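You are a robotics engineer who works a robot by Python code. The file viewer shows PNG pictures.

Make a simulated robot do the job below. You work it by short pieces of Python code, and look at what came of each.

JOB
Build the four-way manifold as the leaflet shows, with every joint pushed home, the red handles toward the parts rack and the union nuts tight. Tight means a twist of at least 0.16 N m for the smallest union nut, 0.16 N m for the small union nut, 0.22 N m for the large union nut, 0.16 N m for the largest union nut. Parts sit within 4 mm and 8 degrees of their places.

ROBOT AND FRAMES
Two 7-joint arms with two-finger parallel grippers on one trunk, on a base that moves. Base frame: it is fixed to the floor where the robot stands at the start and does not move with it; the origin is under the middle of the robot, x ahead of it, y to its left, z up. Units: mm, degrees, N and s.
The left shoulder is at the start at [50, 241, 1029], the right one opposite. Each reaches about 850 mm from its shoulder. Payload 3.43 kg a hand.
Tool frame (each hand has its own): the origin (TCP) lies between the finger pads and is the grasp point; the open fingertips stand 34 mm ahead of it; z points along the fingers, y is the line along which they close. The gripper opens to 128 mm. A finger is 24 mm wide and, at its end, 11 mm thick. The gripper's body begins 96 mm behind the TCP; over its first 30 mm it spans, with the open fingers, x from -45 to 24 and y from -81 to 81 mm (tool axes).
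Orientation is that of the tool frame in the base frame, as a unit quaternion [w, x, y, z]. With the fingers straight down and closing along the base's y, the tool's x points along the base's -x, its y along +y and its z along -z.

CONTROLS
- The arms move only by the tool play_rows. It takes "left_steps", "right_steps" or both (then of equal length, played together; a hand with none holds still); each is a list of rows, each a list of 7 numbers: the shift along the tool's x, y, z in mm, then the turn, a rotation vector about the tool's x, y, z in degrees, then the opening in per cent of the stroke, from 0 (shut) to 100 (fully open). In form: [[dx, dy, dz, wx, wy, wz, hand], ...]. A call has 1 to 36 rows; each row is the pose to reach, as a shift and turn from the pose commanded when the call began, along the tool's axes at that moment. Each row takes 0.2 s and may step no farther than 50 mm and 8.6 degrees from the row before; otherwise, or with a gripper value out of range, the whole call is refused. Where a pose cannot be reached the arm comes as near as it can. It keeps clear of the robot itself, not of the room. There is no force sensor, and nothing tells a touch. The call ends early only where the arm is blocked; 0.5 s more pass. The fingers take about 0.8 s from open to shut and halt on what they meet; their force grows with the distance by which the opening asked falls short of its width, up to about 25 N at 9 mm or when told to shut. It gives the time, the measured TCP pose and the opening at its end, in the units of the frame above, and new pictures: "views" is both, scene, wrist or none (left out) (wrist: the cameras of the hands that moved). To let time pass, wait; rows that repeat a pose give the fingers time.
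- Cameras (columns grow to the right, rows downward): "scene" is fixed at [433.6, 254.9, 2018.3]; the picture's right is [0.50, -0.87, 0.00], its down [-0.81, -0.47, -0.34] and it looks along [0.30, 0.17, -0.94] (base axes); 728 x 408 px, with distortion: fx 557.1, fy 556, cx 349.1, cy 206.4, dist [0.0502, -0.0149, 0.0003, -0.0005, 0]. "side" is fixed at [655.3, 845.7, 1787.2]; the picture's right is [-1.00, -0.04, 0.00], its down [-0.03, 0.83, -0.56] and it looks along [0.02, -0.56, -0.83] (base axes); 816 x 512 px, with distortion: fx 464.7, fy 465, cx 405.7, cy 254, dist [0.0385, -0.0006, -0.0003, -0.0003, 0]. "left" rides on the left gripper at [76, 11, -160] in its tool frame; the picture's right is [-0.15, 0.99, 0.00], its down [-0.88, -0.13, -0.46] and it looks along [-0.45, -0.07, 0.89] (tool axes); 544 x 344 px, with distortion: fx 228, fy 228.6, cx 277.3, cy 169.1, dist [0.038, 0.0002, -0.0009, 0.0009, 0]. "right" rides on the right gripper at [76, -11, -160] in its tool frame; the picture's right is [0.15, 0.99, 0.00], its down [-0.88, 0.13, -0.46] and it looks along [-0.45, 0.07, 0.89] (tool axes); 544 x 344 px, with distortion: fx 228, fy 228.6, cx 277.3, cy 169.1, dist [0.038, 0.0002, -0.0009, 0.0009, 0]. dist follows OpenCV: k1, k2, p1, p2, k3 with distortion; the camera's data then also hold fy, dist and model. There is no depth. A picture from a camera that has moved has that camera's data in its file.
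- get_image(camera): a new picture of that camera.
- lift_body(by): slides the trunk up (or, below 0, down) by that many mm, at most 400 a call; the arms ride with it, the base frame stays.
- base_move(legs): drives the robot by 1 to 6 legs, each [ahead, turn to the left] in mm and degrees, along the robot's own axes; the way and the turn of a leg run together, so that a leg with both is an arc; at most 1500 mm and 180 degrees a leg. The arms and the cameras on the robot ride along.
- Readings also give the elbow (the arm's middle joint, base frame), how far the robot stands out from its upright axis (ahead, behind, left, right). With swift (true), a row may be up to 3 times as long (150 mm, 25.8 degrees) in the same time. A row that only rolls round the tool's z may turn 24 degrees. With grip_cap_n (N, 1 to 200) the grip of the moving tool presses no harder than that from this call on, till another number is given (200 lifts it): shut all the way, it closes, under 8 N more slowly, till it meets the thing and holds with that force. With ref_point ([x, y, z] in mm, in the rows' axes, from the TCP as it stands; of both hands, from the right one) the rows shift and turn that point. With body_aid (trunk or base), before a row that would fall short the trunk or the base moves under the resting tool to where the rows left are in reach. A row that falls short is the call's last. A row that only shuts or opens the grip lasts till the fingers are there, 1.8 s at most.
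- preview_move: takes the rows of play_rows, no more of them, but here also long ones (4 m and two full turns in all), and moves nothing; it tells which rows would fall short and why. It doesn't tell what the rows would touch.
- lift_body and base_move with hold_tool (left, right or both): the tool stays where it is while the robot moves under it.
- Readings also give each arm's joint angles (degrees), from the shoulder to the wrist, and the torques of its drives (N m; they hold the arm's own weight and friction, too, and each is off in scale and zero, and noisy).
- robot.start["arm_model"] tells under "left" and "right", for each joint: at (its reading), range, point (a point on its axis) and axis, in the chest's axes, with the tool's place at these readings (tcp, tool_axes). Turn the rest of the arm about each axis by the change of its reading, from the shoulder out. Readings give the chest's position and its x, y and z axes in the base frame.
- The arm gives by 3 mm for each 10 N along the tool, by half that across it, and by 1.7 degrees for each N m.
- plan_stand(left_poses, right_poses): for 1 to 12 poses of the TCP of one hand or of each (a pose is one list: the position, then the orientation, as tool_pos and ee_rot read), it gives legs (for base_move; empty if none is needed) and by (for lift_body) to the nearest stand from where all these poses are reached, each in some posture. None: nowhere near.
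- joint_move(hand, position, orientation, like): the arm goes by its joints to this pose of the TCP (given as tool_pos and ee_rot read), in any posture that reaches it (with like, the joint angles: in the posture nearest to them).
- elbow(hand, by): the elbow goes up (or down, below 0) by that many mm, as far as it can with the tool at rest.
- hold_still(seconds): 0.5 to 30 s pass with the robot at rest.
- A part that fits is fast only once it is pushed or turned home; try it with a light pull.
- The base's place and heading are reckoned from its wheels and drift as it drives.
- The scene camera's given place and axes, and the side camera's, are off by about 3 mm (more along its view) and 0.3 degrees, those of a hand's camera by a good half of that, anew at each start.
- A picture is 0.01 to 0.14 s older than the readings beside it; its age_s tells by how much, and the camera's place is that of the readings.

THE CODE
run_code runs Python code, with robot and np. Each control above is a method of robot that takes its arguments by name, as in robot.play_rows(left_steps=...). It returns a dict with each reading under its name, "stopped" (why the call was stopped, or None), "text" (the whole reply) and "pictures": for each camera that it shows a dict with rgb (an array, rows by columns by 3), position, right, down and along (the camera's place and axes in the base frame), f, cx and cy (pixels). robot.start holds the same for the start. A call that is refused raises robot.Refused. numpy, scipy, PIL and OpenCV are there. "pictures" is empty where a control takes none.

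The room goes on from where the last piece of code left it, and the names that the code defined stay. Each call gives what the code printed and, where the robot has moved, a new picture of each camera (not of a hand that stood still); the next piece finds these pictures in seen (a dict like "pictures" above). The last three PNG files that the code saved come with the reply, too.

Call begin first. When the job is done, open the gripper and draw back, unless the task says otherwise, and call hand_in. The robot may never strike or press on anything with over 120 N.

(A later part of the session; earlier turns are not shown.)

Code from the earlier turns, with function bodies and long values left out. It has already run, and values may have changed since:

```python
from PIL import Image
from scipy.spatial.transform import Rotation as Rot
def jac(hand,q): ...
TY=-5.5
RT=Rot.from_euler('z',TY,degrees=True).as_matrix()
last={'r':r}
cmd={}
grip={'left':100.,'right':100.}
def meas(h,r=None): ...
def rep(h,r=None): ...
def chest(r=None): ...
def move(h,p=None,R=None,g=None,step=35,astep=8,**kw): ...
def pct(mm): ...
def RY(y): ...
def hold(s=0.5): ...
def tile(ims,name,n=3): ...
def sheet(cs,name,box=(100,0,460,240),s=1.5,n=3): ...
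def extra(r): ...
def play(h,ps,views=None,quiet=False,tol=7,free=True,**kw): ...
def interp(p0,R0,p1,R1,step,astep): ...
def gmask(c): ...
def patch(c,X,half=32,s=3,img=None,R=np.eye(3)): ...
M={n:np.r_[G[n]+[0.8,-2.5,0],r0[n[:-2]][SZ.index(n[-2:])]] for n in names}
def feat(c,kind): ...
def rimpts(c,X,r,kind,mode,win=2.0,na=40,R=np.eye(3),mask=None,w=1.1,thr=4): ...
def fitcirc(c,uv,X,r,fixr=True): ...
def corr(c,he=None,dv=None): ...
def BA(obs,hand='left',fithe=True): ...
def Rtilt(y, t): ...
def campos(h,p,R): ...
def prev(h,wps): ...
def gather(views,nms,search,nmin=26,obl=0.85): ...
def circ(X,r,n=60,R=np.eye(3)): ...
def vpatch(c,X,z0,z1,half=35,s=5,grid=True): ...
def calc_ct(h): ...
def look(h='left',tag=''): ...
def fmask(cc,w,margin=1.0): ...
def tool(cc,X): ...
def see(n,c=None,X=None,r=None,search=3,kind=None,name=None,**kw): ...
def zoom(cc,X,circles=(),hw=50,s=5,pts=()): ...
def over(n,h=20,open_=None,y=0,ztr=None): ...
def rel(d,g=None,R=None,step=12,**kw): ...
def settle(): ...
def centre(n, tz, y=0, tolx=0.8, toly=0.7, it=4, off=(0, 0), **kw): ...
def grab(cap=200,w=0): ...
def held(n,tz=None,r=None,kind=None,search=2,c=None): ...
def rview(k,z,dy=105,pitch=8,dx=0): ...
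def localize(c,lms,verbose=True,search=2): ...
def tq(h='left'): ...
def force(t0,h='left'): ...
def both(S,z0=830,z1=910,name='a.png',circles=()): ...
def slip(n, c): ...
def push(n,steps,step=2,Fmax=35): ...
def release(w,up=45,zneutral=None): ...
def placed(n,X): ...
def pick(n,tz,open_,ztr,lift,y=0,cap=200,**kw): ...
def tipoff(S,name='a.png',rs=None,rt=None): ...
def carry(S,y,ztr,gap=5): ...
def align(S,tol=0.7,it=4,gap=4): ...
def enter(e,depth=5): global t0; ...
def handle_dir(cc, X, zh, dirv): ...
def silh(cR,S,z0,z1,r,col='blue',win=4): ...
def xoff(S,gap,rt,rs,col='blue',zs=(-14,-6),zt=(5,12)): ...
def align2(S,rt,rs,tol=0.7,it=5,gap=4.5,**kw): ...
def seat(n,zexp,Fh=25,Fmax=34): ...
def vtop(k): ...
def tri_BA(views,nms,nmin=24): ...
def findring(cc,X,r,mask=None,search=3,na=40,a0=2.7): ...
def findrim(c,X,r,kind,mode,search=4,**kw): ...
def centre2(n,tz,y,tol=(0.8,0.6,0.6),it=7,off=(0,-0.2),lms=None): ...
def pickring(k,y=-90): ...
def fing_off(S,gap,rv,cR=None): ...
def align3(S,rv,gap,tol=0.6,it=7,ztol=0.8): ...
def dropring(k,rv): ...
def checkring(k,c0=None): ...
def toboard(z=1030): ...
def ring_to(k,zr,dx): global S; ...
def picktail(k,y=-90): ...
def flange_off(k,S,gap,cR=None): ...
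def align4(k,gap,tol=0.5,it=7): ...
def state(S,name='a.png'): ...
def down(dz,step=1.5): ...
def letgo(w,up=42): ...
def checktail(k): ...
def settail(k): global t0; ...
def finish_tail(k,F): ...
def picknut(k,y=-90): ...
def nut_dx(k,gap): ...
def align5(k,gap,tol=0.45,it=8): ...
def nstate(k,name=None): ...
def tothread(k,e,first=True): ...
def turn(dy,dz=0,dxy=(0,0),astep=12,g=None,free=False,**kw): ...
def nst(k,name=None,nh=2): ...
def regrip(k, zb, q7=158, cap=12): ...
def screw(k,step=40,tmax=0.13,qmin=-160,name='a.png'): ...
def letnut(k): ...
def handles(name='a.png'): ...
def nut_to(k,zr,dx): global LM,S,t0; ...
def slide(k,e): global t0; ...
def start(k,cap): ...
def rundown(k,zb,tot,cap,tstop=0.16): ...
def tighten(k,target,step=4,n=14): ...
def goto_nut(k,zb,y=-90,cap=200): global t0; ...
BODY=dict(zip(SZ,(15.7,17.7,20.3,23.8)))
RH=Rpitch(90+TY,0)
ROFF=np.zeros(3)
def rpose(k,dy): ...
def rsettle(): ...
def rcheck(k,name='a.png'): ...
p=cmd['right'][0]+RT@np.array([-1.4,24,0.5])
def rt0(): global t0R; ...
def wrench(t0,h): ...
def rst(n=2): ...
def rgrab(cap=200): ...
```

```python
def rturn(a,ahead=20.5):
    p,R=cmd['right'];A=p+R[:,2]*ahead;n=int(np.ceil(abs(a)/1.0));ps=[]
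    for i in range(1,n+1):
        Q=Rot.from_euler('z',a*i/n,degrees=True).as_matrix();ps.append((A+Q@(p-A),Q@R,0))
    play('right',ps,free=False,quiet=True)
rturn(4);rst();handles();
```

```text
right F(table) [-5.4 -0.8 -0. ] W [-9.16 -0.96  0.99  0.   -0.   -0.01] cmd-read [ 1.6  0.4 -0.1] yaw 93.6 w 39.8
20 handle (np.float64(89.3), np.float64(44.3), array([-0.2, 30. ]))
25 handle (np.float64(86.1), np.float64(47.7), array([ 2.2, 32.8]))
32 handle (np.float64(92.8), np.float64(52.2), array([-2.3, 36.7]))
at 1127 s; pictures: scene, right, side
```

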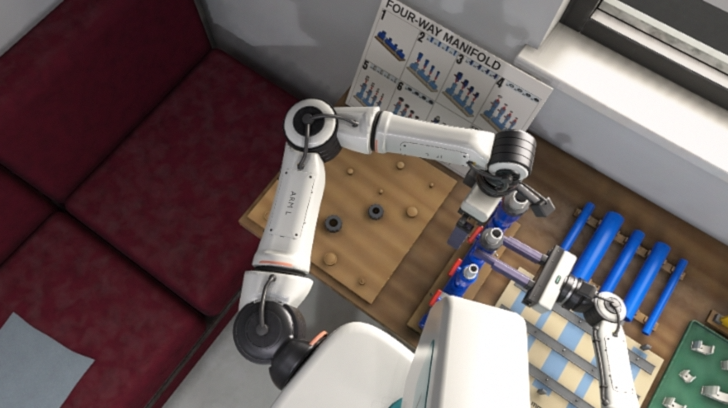

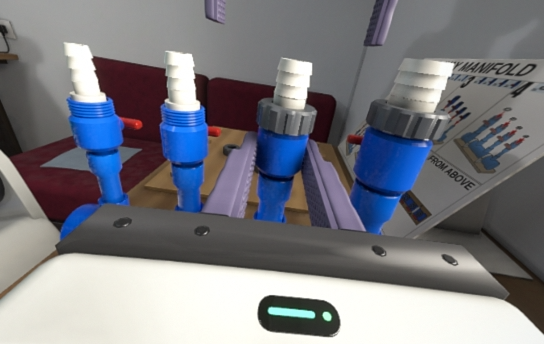

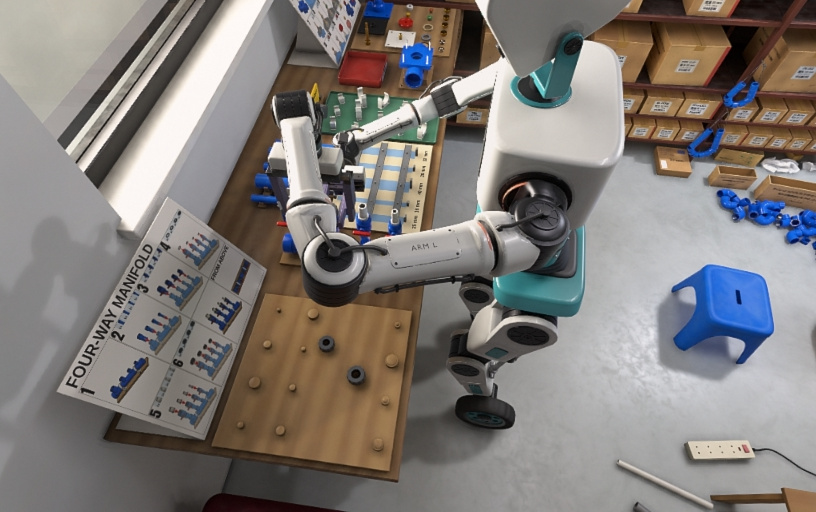

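```python
def rrel(d): play('right',[(cmd['right'][0]+RT@np.array(d,float),cmd['right'][1],grip['right'])],free=False,quiet=True)
rrel([-0.8,0,0]);rturn(5);rst();handles();cc,cR=rcheck('25')
```

```text
right F(table) [-2.8  1.7 -1.3] W [-9.9   1.34  0.63  0.   -0.   -0.01] cmd-read [ 0.6 -0.8  1.4] yaw 98.4 w 39.6
20 handle (np.float64(88.9), np.float64(44.0), array([ 0.2, 29.9]))
25 handle (np.float64(89.9), np.float64(48.1), array([ 0.7, 32.9]))
32 handle (np.float64(92.7), np.float64(52.2), array([-2.3, 36.3]))
at 1130 s; pictures: scene, right, side, a.png
```

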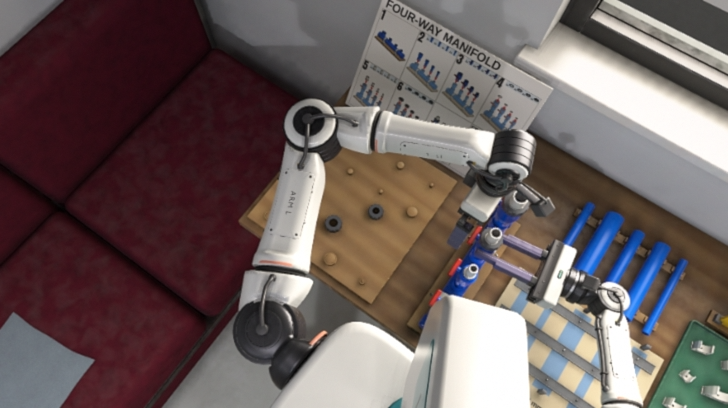

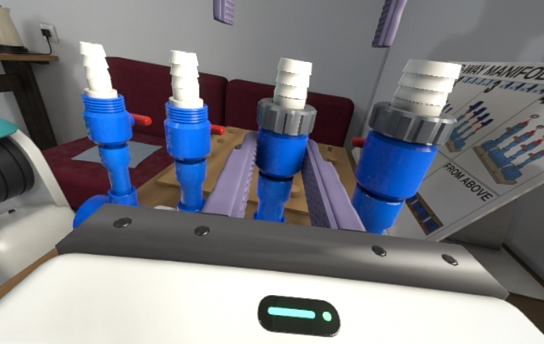

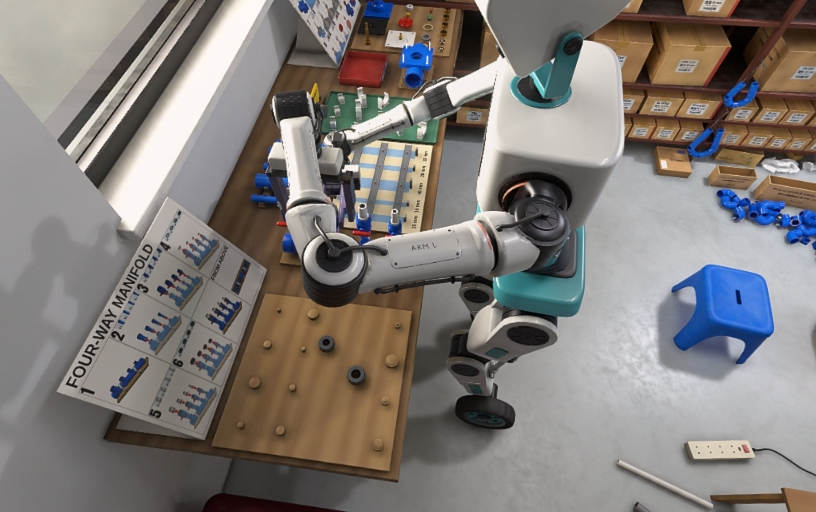

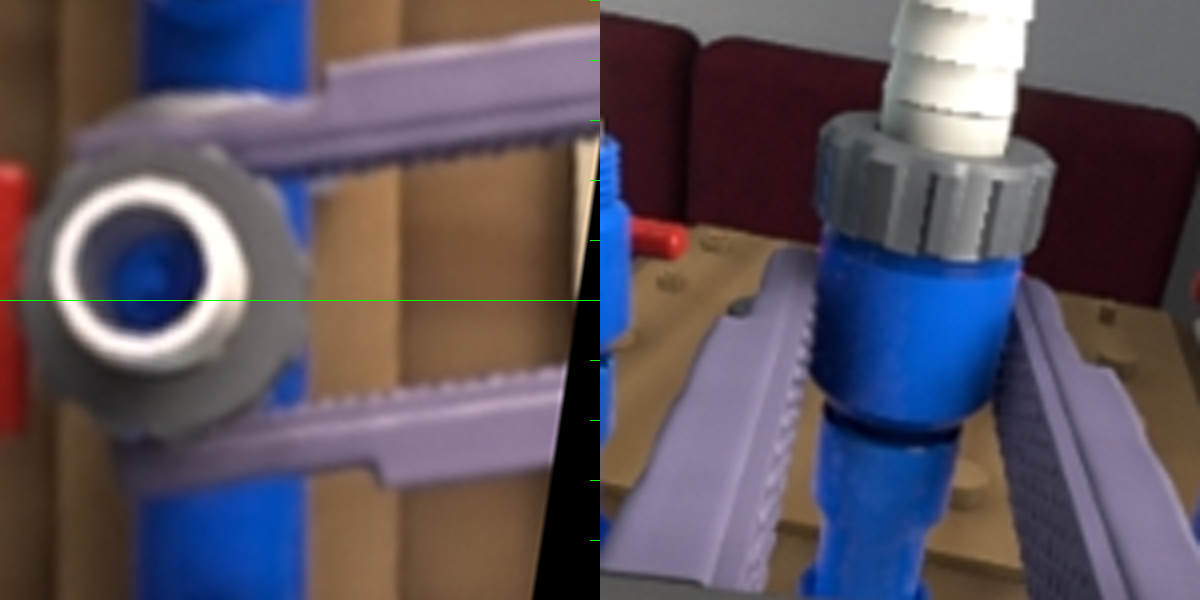

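```python
rrel([0,-0.6,-0.4]);rturn(1.5);rst();handles()
goto_nut('25',-13.0,y=-90);rst()
```

```text
right F(table) [-2.3  1.4 -1.6] W [-8.66  0.98  0.13  0.   -0.   -0.01] cmd-read [-0.1 -0.9 -0. ] yaw 99.9 w 39.6
20 handle (np.float64(89.0), np.float64(44.0), array([ 0.1, 29.9]))
25 handle (np.float64(90.7), np.float64(47.4), array([ 0.5, 33. ]))
32 handle (np.float64(92.6), np.float64(52.2), array([-2.1, 36.4]))
 see tail25 X [859.62 167.73 987.01] tool [-1.88  2.48 50.42] r 10.05 n 37 rms 0.11
 see tail25 X [859.54 167.72 987.01] tool [ 0.06 -0.93 53.95] r 10.06 n 38 rms 0.12
 see tail25 X [859.54 167.72 987.01] tool [ 0.06 -0.93 53.95] r 10.06 n 38 rms 0.12
 see tail25 X [859.49 167.72 987.01] tool [  0.79  -0.92 -10.46] r 10.02 n 38 rms 0.09
 see tail25 X [859.53 167.71 987.01] tool [ 0.15 -0.35 -9.14] r 10.05 n 38 rms 0.09
left t 1141.3 p [859.6 167.  978.1] dp [ 1.15 -2.15 -0.16] dR [-0.14  0.03  0.05] w 44.8 q [ 92.  24. -90.  92. -88.  90. -17.] stop None
yaw -90 q7 -17 z -12.8 -11.9 F [ 0.6 -0.7 -0.4] t7 0.07 cmd-read [-1.2  2.2  0.2] lag [-0.01  0.14 -0.05] w 44.8
t0 [19.33 -0.09  4.8   0.55  0.07 -0.04  0.01]
right F(table) [-4.   0.6 -1.1] W [-12.13   0.33   2.05  -0.    -0.    -0.01] cmd-read [-0.2 -1.  -0. ] yaw 100.2 w 39.5
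at 1143 s; pictures: scene, right, left, side, a.png
```

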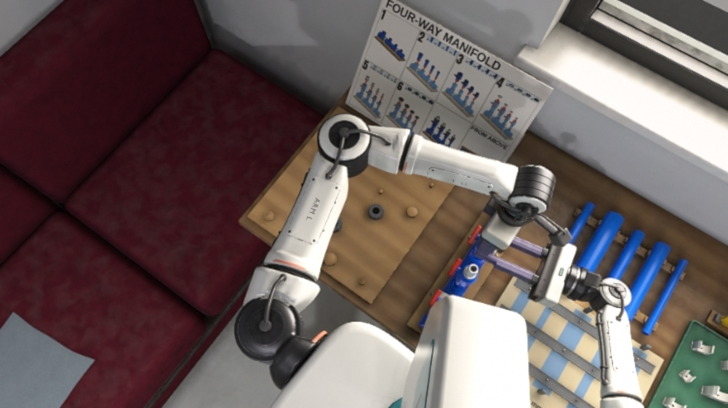

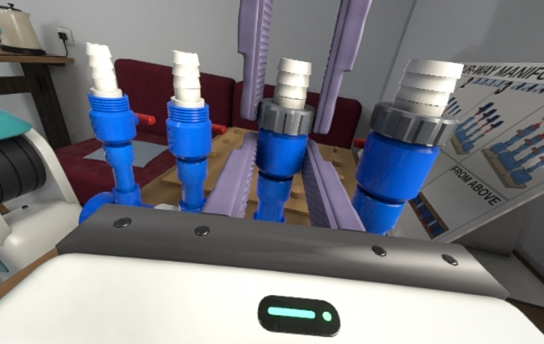

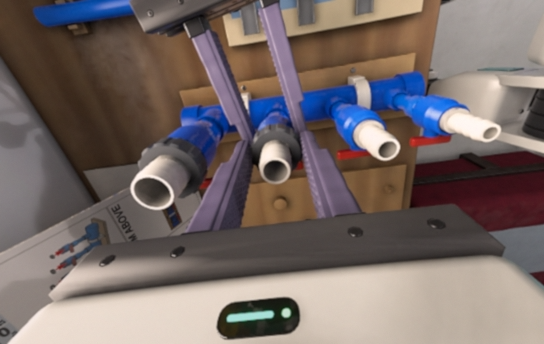

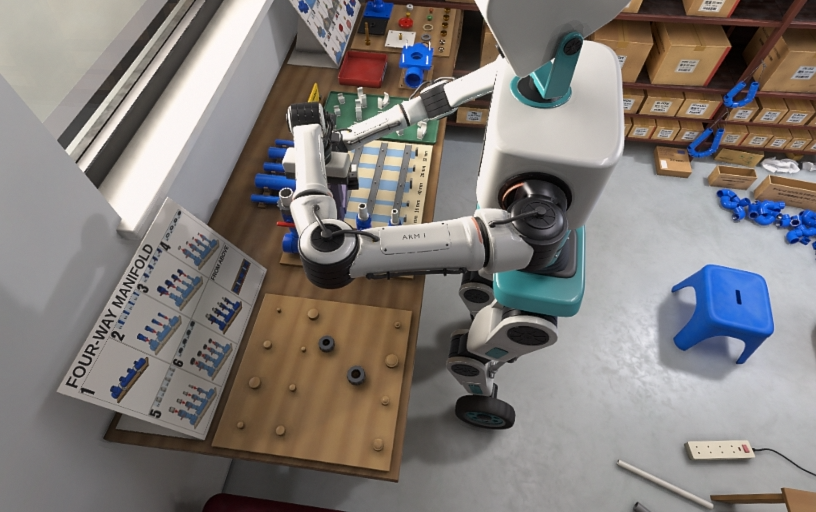

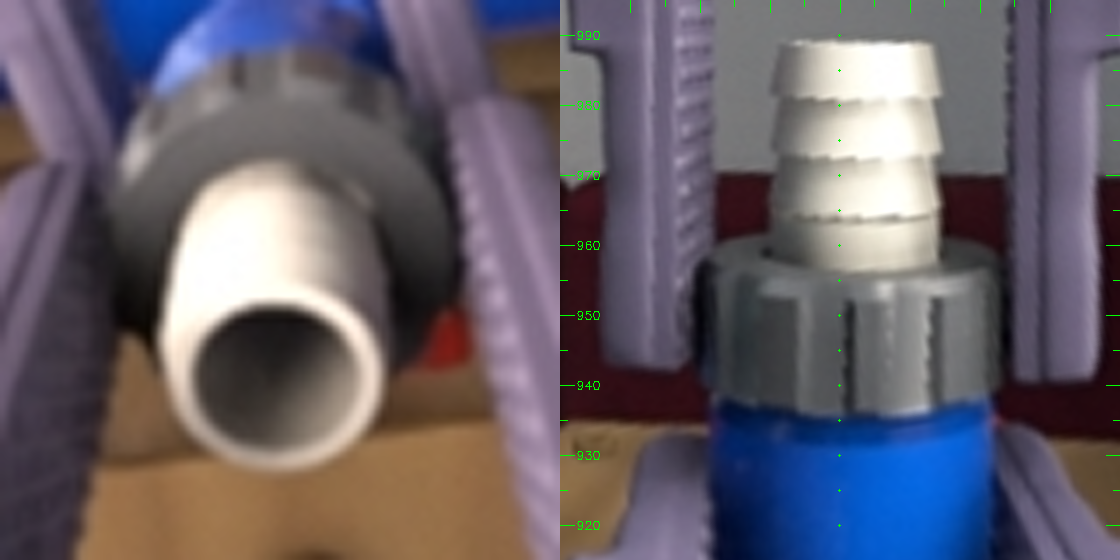

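```python
def ribs(k,c=None):
    # the nut's side unrolled, as seen from the right camera
    V=M['val'+k][:3];c=corr(look('right')) if c is None else c
    return vpatch(c,V,V[2]-22,V[2]+12-1/7,30-1/14,7)
ims=[ribs('25')]
hist=[]
for i in range(8):
    turn(-4,astep=2);F,t7=nst('25');hist.append(-t7);ims.append(ribs('25'))
    if -t7>=0.35: break
rst();tile(ims,'b.png',3)
```

```text
yaw -94 q7 -21 z -12.9 -12.0 F [0.1 1.3 2.7] t7 -0.34 cmd-read [-1.2  2.4  0.3] lag [-0.21 -0.33 -0.31] w 44.8
yaw -98 q7 -25 z -13.5 -11.3 F [-0.8  1.2  2.7] t7 -0.36 cmd-read [-0.1  1.   0.9] lag [-0.29 -0.23 -0.5 ] w 44.9
right F(table) [-3.4  1.4 -1.9] W [-7.28  0.9  -2.22  0.01 -0.   -0.01] cmd-read [-0.2 -1.  -0. ] yaw 100.2 w 39.5
at 1148 s; pictures: scene, left, side, b.png
```

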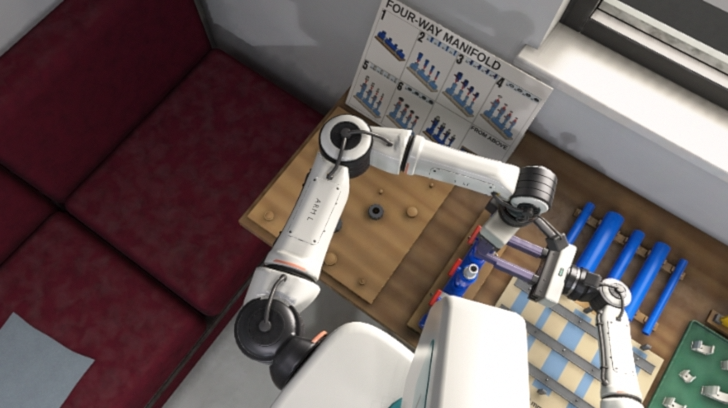

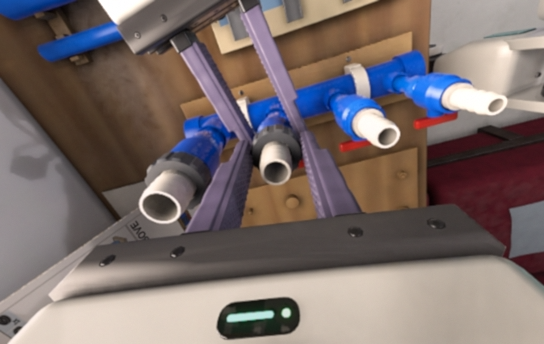

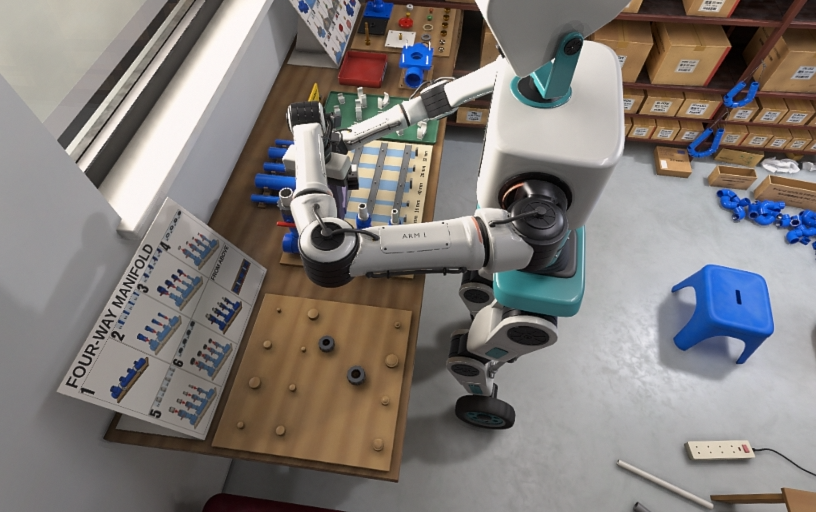

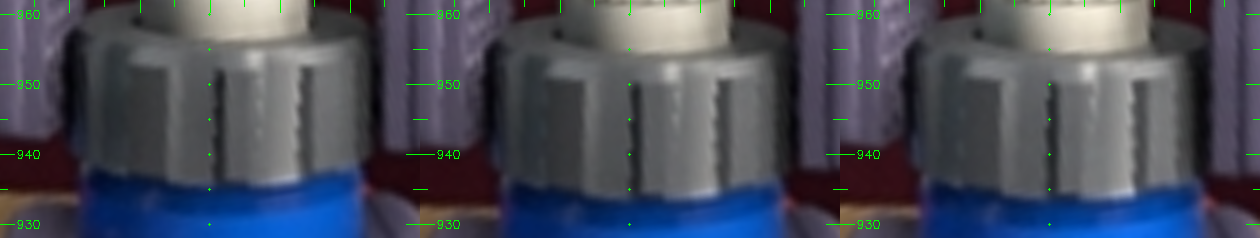

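```python
for i in range(2):
    turn(-4,astep=2);F,t7=nst('25',nh=3);hist.append(-t7);ims.append(ribs('25'))
    if -t7>=0.40: break
rst();tile(ims,'b.png',3)
```

```text
yaw -102 q7 -29 z -13.6 -13.2 F [1.4 0.  2.9] t7 -0.33 cmd-read [0.  0.8 1. ] lag [-0.28 -0.06 -0.33] w 45.0
yaw -106 q7 -32 z -13.7 -12.5 F [3.8 0.3 0.4] t7 -0.37 cmd-read [0.2 0.7 1.1] lag [-0.15 -0.24 -0.71] w 44.4
right F(table) [-4.5  0.1 -1. ] W [-14.18  -0.27   2.5   -0.    -0.    -0.02] cmd-read [-0.  -0.8 -0. ] yaw 100.3 w 39.5
at 1153 s; pictures: scene, right, left, side, b.png
```

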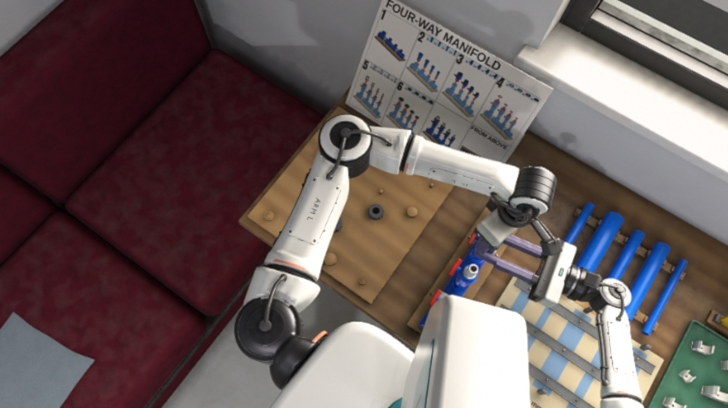

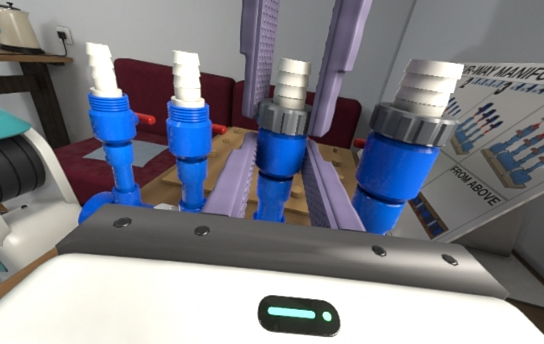

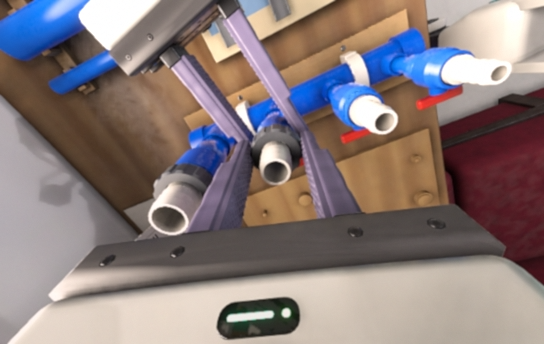

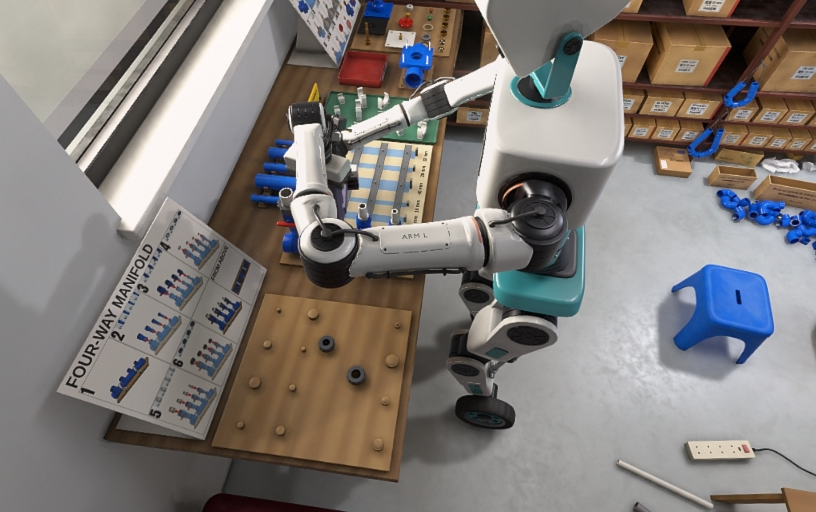

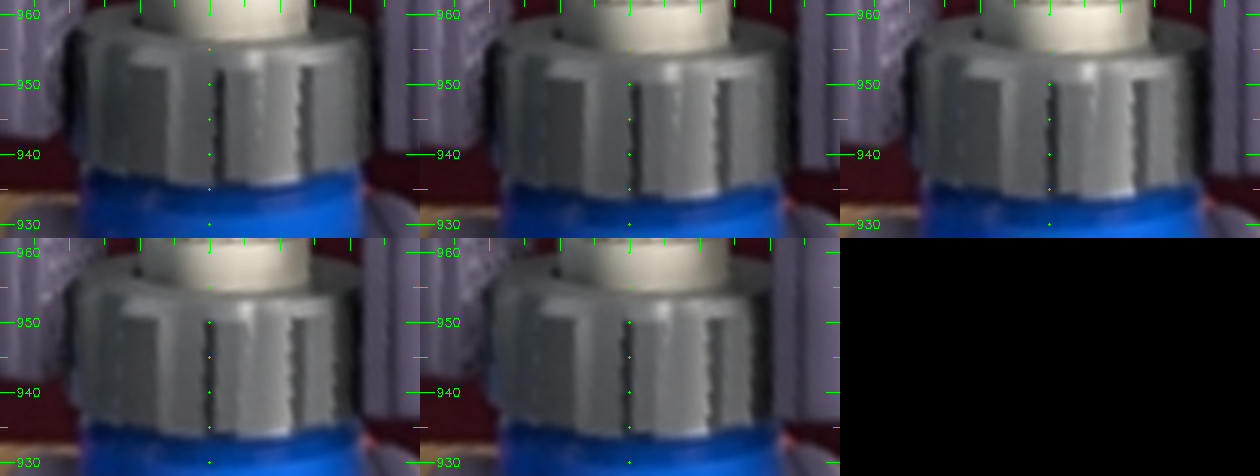

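```python
letnut('25');handles();rst();cc,cR=rcheck('25')
```

```text
20 handle (np.float64(89.2), np.float64(44.1), array([-0.5, 30. ]))
25 handle (np.float64(91.5), np.float64(48.0), array([-0. , 33.1]))
32 handle (np.float64(92.8), np.float64(51.1), array([-2.4, 36.5]))
right F(table) [-4.   1.2 -2.1] W [-13.02   0.69   0.54   0.    -0.    -0.02] cmd-read [-0.2 -1.  -0. ] yaw 100.2 w 39.5
at 1160 s; pictures: scene, right, left, side, a.png
```

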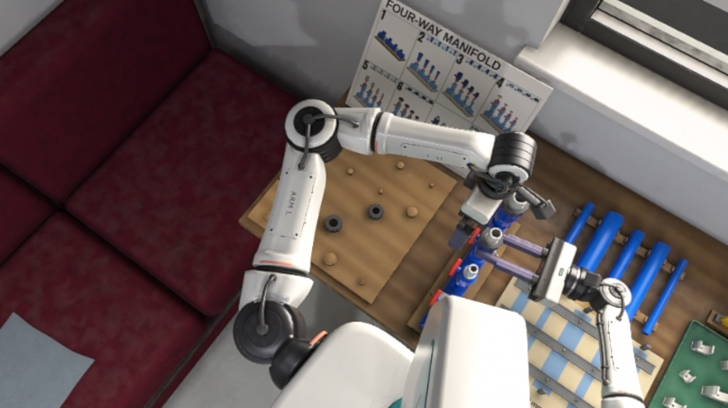

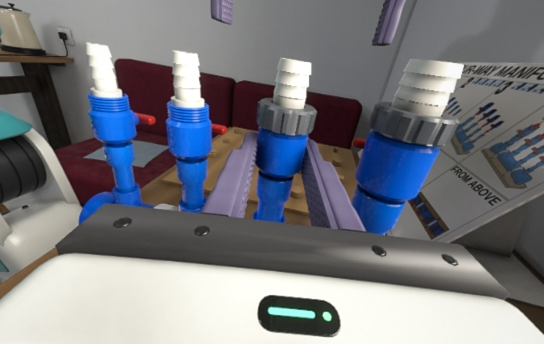

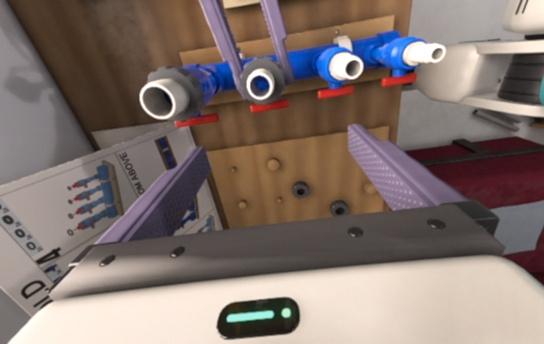

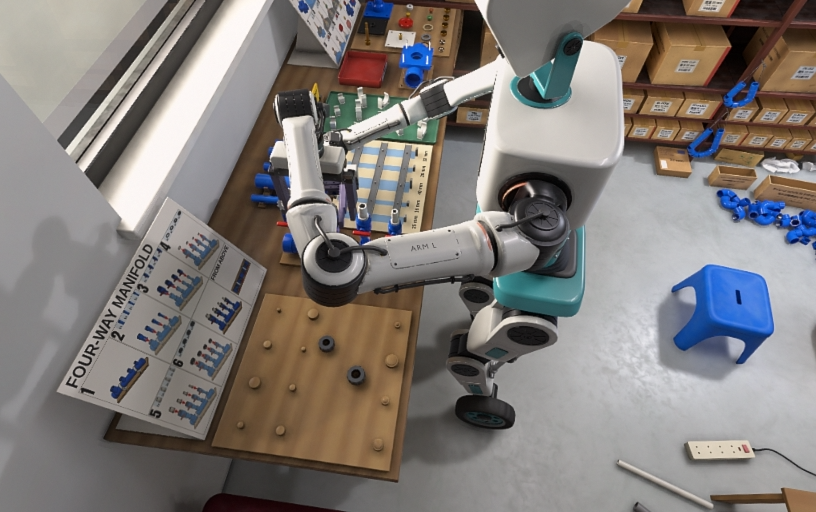

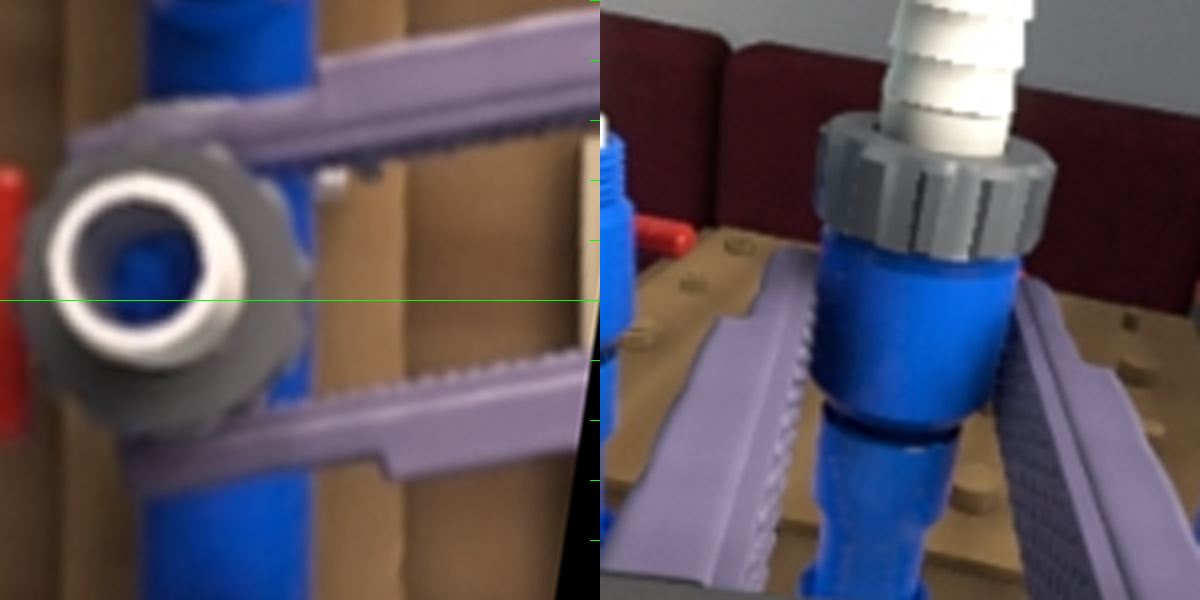

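```python
z0=meas('right')[0][2]
rrel([0,0,1.0]);rst();rrel([0,0,0.8]);rst();print('rose',meas('right')[0][2]-z0)
rrel([0,0,-1.8]);rst();print('rose',meas('right')[0][2]-z0)
```

```text
right F(table) [-4.   0.9 -3.8] W [-13.95   0.46  -0.25  -0.    -0.    -0.02] cmd-read [-0.2 -0.9  1. ] yaw 100.4 w 39.5
right F(table) [-4.7  2.2 -5.5] W [-15.72   1.71  -1.91  -0.    -0.    -0.02] cmd-read [-0.2 -0.9  1.8] yaw 100.4 w 39.5
rose 0.0
right F(table) [-1.7  2.5 -1.7] W [-9.16  2.16  0.97 -0.   -0.   -0.01] cmd-read [-0.1 -0.7 -0. ] yaw 100.3 w 39.5
rose 0.0
at 1164 s; pictures: scene, right, side
```

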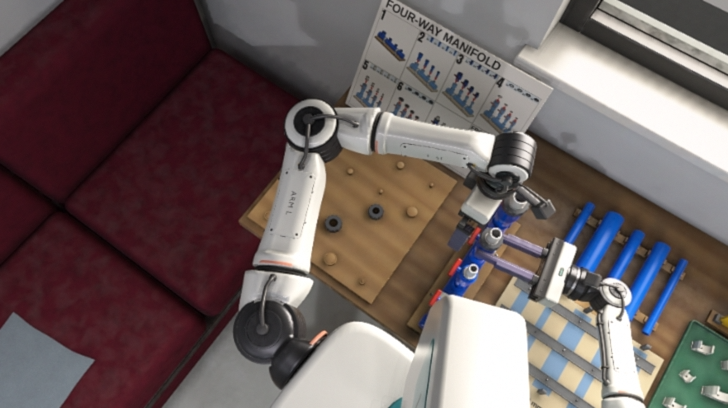

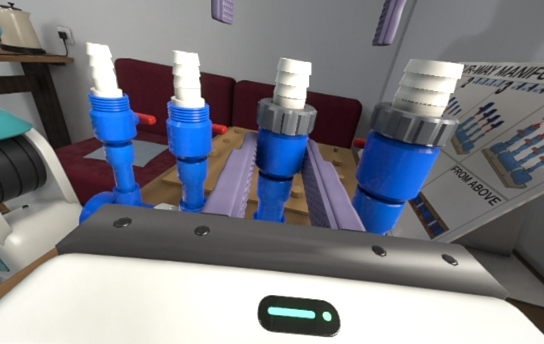

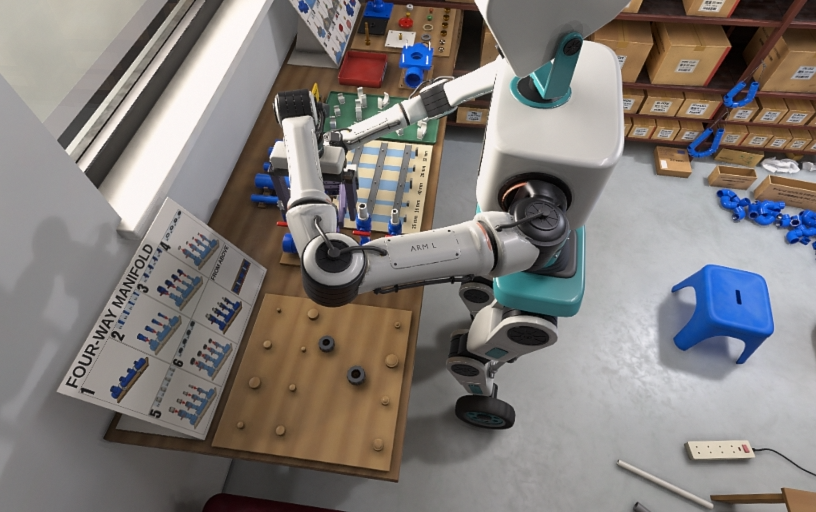

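```python
def rlet(k,back=70):
    p,R=cmd['right'];g=pct(2*BODY[k]+15) if isinstance(BODY,dict) else pct(56)
    play('right',[(p,R,g)]*3,quiet=True,grip_cap_n=200);rsettle()
    p,R=cmd['right'];move('right',p-R[:,2]*back,R,step=12,quiet=True);rsettle()
print(BODY)
rlet('25');handles();rview('25',925);cc,cR=rcheck('25')
```

```text
{'16': 15.7, '20': 17.7, '25': 20.3, '32': 23.8}
20 handle (np.float64(88.6), np.float64(44.2), array([-0.1, 29.9]))
25 handle (np.float64(91.8), np.float64(48.1), array([-0.3, 33.1]))
32 handle (np.float64(92.8), np.float64(51.0), array([-2.6, 36.5]))
right t 1168.2 p [848.4  62.8 923.2] dp [ 0.13 -0.37 -1.8 ] dR [-0.15  0.18 -0.26] w 55.6 q [ 44.  35. -59.  74. -40.  62. -96.] stop None
at 1168 s; pictures: scene, right, side, a.png
```

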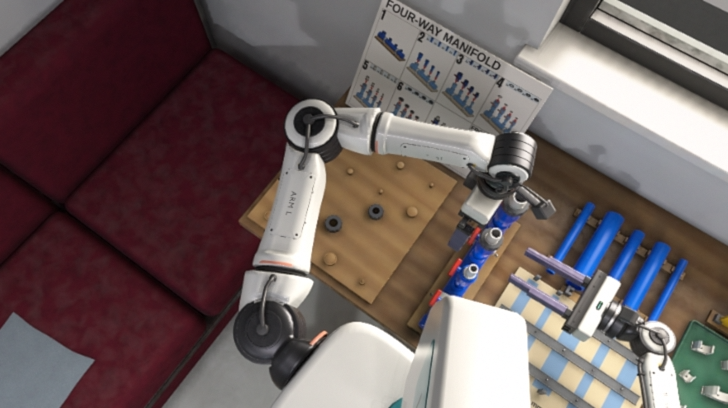

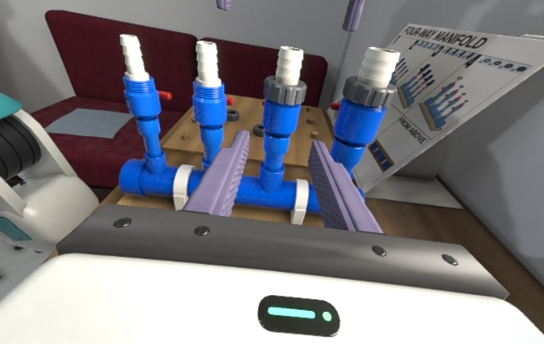

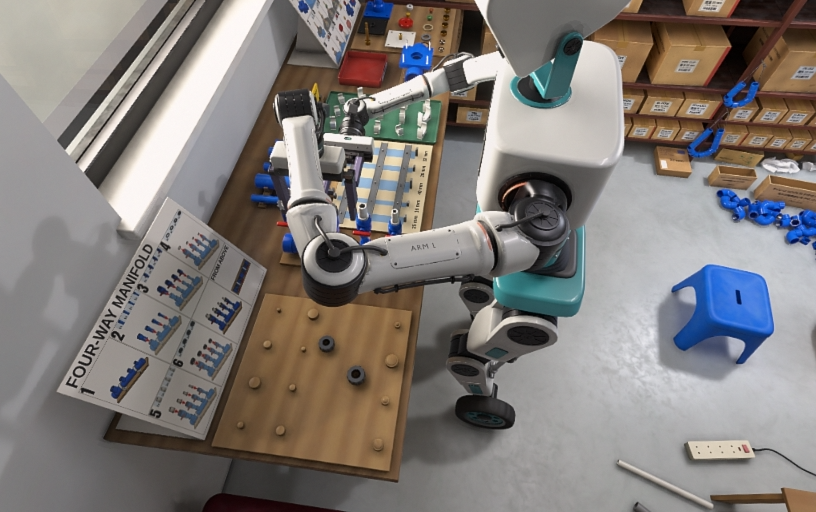

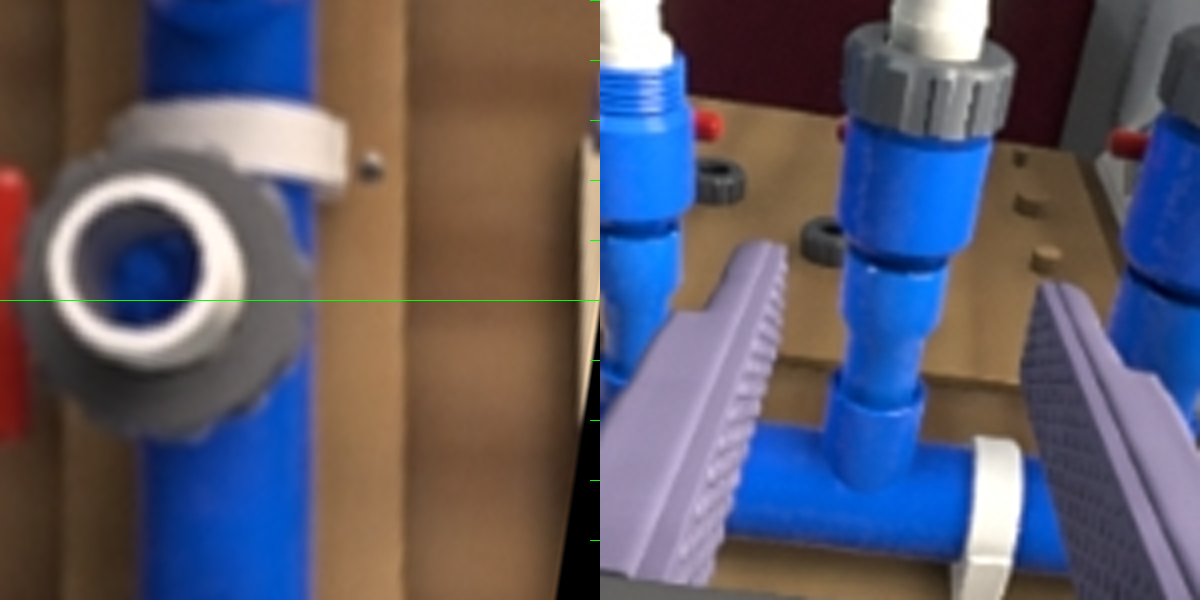

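```python
e=nut_to('20',928,0)
```

```text
left t 1172.4 p [780.4 491.9 845.8] dp [3.26 0.86 4.48] dR [0.08 0.08 0.23] w 55.1 q [  72.   83.  -95.  120. -104.   72.  -46.] stop None
 see nut20 X [777.17 491.11 782.32] tool [ 1.76  3.53 64.69] r 10.26 n 40 rms 0.10
 see nut20 X [777.17 491.09 782.32] tool [ 0.   -1.26 21.21] r 10.32 n 40 rms 0.18
 see nut20 X [777.1  491.06 782.32] tool [-0.84 -0.46 23.62] r 10.37 n 40 rms 0.10
 see nut20 X [777.17 491.09 782.32] tool [ 0.02 -1.09 22.62] r 10.33 n 40 rms 0.15
 see nut20 X [777.21 491.02 782.32] tool [ 0.45  0.67 23.27] r 10.32 n 40 rms 0.17
 see nut20 X [777.23 490.98 782.32] tool [-0.13 -0.19 23.25] r 10.31 n 40 rms 0.17
left t 1180.3 p [776.5 489.2 804.8] dp [-0.02 -0.01 -0.02] dR [0.01 0.12 0.11] w 39.8 q [  67.   80.  -98.  117. -108.   66.  -44.] stop None
 see nut20 X [777.49 490.01 782.32] tool [ 0.05 -0.23 22.79] r 10.31 n 40 rms 0.18
left t 1182.5 p [776.2 491.5 875.8] dp [-0.32  2.29  0.98] dR [0.08 0.04 0.2 ] w 39.8 q [  73.   85.  -91.  123. -101.   76.  -46.] stop None
 see nut20 X [777.5  492.71 852.23] tool [-0.16 -1.85 23.25] r 10.90 n 26 rms 0.22
right t 1184.3 p [768.2  72.5 925.4] dp [-0.8   1.55 -2.6 ] dR [ 0.   -0.07  0.05] w 55.6 q [ 32.  44. -57.  93. -38.  54. -98.] stop None
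left t 1188.4 p [ 773.7  172.8 1026. ] dp [-2.42 -1.71 -0.59] dR [-0.09 -0.24  0.15] w 39.8 q [ 92.  26. -82. 110. -85.  98.  -1.] stop None
 loc [-0.54  0.19 -0.44 -0.   -0.07  0.  ] [('tail32', 39), ('tail25', 39), ('tail16', 38)]
tip-socket [-1.81 -1.78  6.48]
 fingers [-25.74  11.87  26.7   12.58] tail [1.52 9.6  8.15] dx -1.64
 e [-1.71 -1.78  6.48]
 loc [-2.14  0.   -0.92 -0.01 -0.09  0.04] [('tail32', 39), ('tail25', 40), ('tail16', 39)]
tip-socket [0.98 0.38 4.01]
 fingers [-22.78  11.75  29.27  12.75] tail [1.51 9.61 8.56] dx 1.14
 e [1.07 0.38 4.01]
 loc [ 0.21 -0.14 -0.1  -0.   -0.02  0.02] [('tail25', 39), ('tail16', 38)]
tip-socket [-1.23  0.17  2.63]
 fingers [-25.14  11.82  27.13  12.42] tail [1.49 9.6  7.7 ] dx -1.09
 e [-1.15  0.17  2.63]
 loc [ 0.04 -0.39 -1.13 -0.01 -0.09 -0.01] [('tail32', 39), ('tail25', 40), ('tail16', 38)]
tip-socket [ 0.13 -0.28  4.  ]
 fingers [-23.65  11.72  28.52  12.69] tail [1.5  9.59 8.18] dx 0.33
 e [ 0.25 -0.28  4.  ]
 loc [ 0.03 -0.36 -1.09 -0.01 -0.08 -0.01] [('tail32', 39), ('tail25', 39), ('tail16', 38)]
tip-socket [ 0.12 -0.26  4.04]
 fingers [-23.65  11.52  28.61  12.14] tail [1.49 9.59 7.7 ] dx 0.39
 e [ 0.28 -0.26  4.04]
 loc [-0.48 -0.49 -0.94 -0.01 -0.    0.02] [('tail25', 40), ('tail16', 39)]
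tip-socket [-0.08  1.   -5.71]
 fingers [-23.84  11.38  28.14  12.44] tail [1.59 9.58 7.12] dx -0.03
 e [-0.05  1.   -5.71]
 loc [-0.82  0.99 -1.19  0.   -0.01  0.05] [('tail25', 39), ('tail16', 39)]
tip-socket [-0.39 -0.6  -7.55]
 fingers [-24.23  11.57  28.05  12.66] tail [1.59 9.61 7.33] dx -0.28
 e [-0.32 -0.6  -7.55]
 loc [-0.44  0.08 -0.79 -0.   -0.02  0.08] [('tail25', 39), ('tail16', 40)]
tip-socket [ 0.54  0.16 -7.74]
 fingers [-23.33  11.63  28.94  12.32] tail [1.57 9.64 7.44] dx 0.63
 e [ 0.6   0.16 -7.74]
 loc [-0.72  0.31 -0.06  0.01  0.    0.02] [('tail25', 39), ('tail16', 40)]
tip-socket [-0.34 -0.48 -6.8 ]
 fingers [-24.26  12.08  27.88  13.54] tail [1.62 9.59 7.74] dx -0.40
 e [-0.38 -0.48 -6.8 ]
 loc [-0.5   0.59 -0.68  0.   -0.01  0.05] [('tail25', 40), ('tail16', 40)]
tip-socket [-0.08  0.97 -6.69]
 fingers [-23.75  11.59  28.26  12.26] tail [1.6  9.55 7.31] dx 0.05
 e [-0.    0.97 -6.69]
 loc [ 0.97  0.45 -0.09  0.   -0.04  0.03] [('tail25', 39), ('tail16', 40)]
tip-socket [-0.36 -0.56 -6.79]
 fingers [-24.14  11.33  28.24  12.25] tail [1.62 9.56 6.91] dx -0.16
 e [-0.24 -0.56 -6.79]
 loc [ 0.79  0.74 -1.28  0.01 -0.03  0.04] [('tail25', 40), ('tail16', 40)]
tip-socket [ 0.53  0.1  -6.82]
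 fingers [-23.26  11.45  29.07  12.32] tail [1.57 9.61 7.15] dx 0.74
 e [ 0.66  0.1  -6.82]
 loc [ 0.8   0.74 -1.29  0.01 -0.03  0.04] [('tail25', 40), ('tail16', 40)]
tip-socket [ 0.54  0.1  -6.83]
at 1200 s; pictures: scene, right, left, side, b.png, a.png
```

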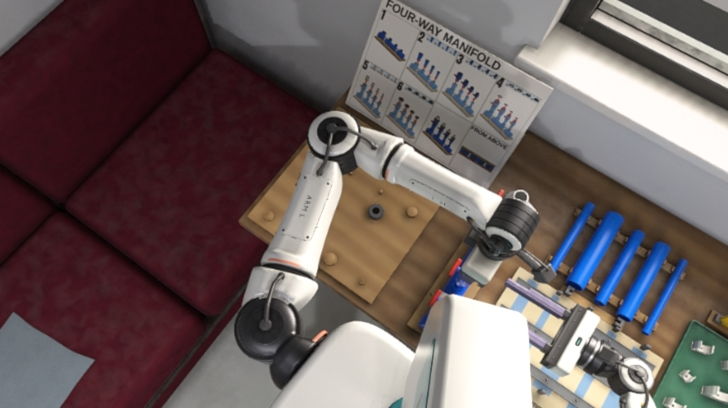

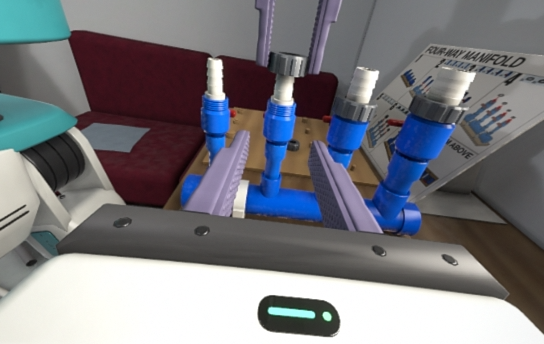

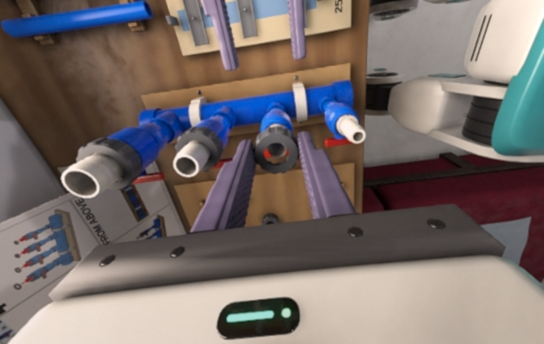

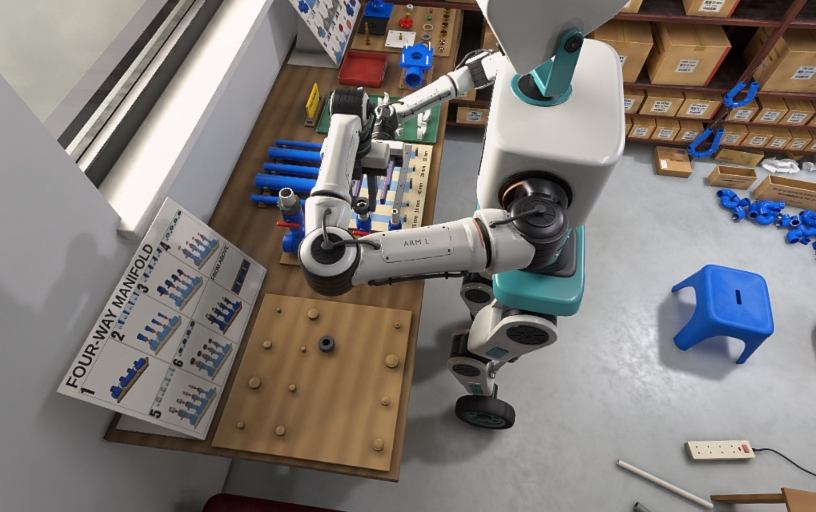

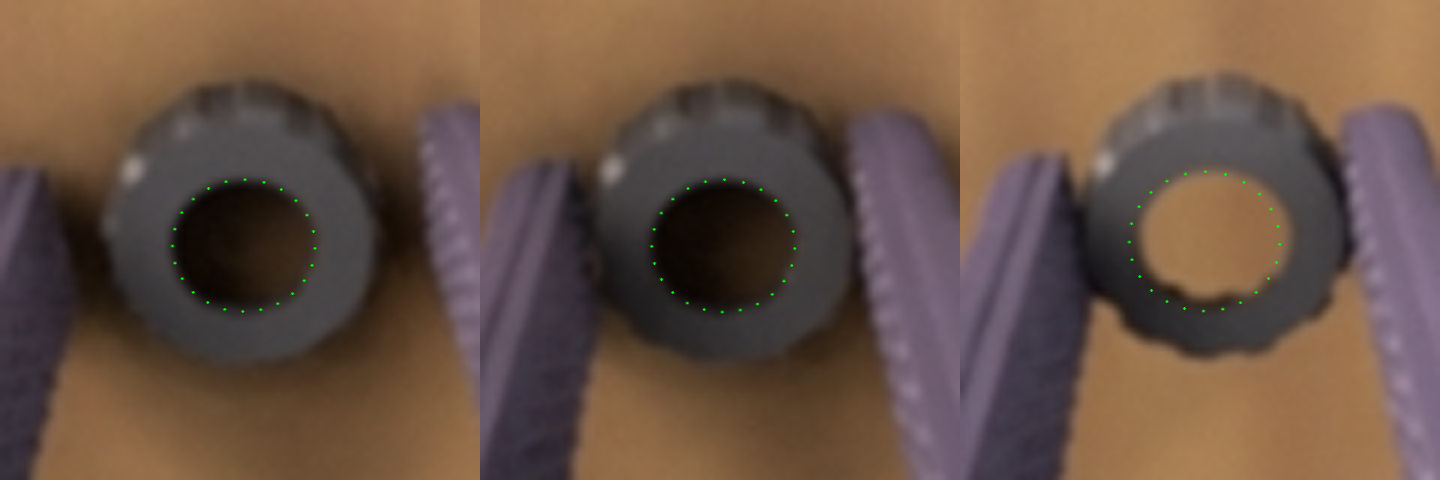

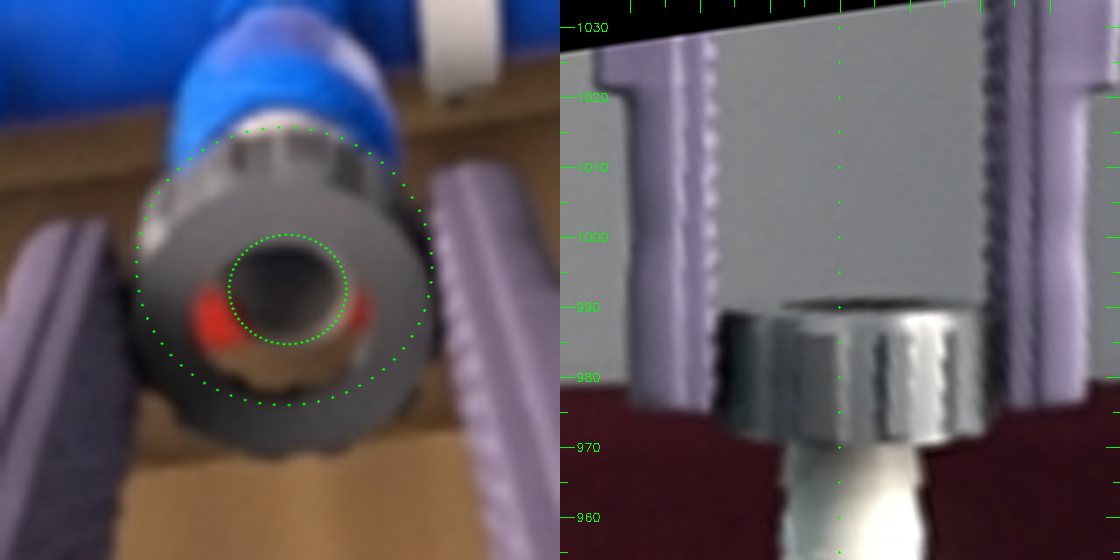

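```python
V=M['val20'][:3];cR=corr(look('right'));im=vpatch(cR,V,V[2]-70,V[2]+50-1/9,35,9);Image.fromarray(im).save('a.png');print(RT.T@(M['tail20'][:3]-V))
```

```text
[-2.68 -0.26 36.23]
at 1200 s; pictures: a.png
```

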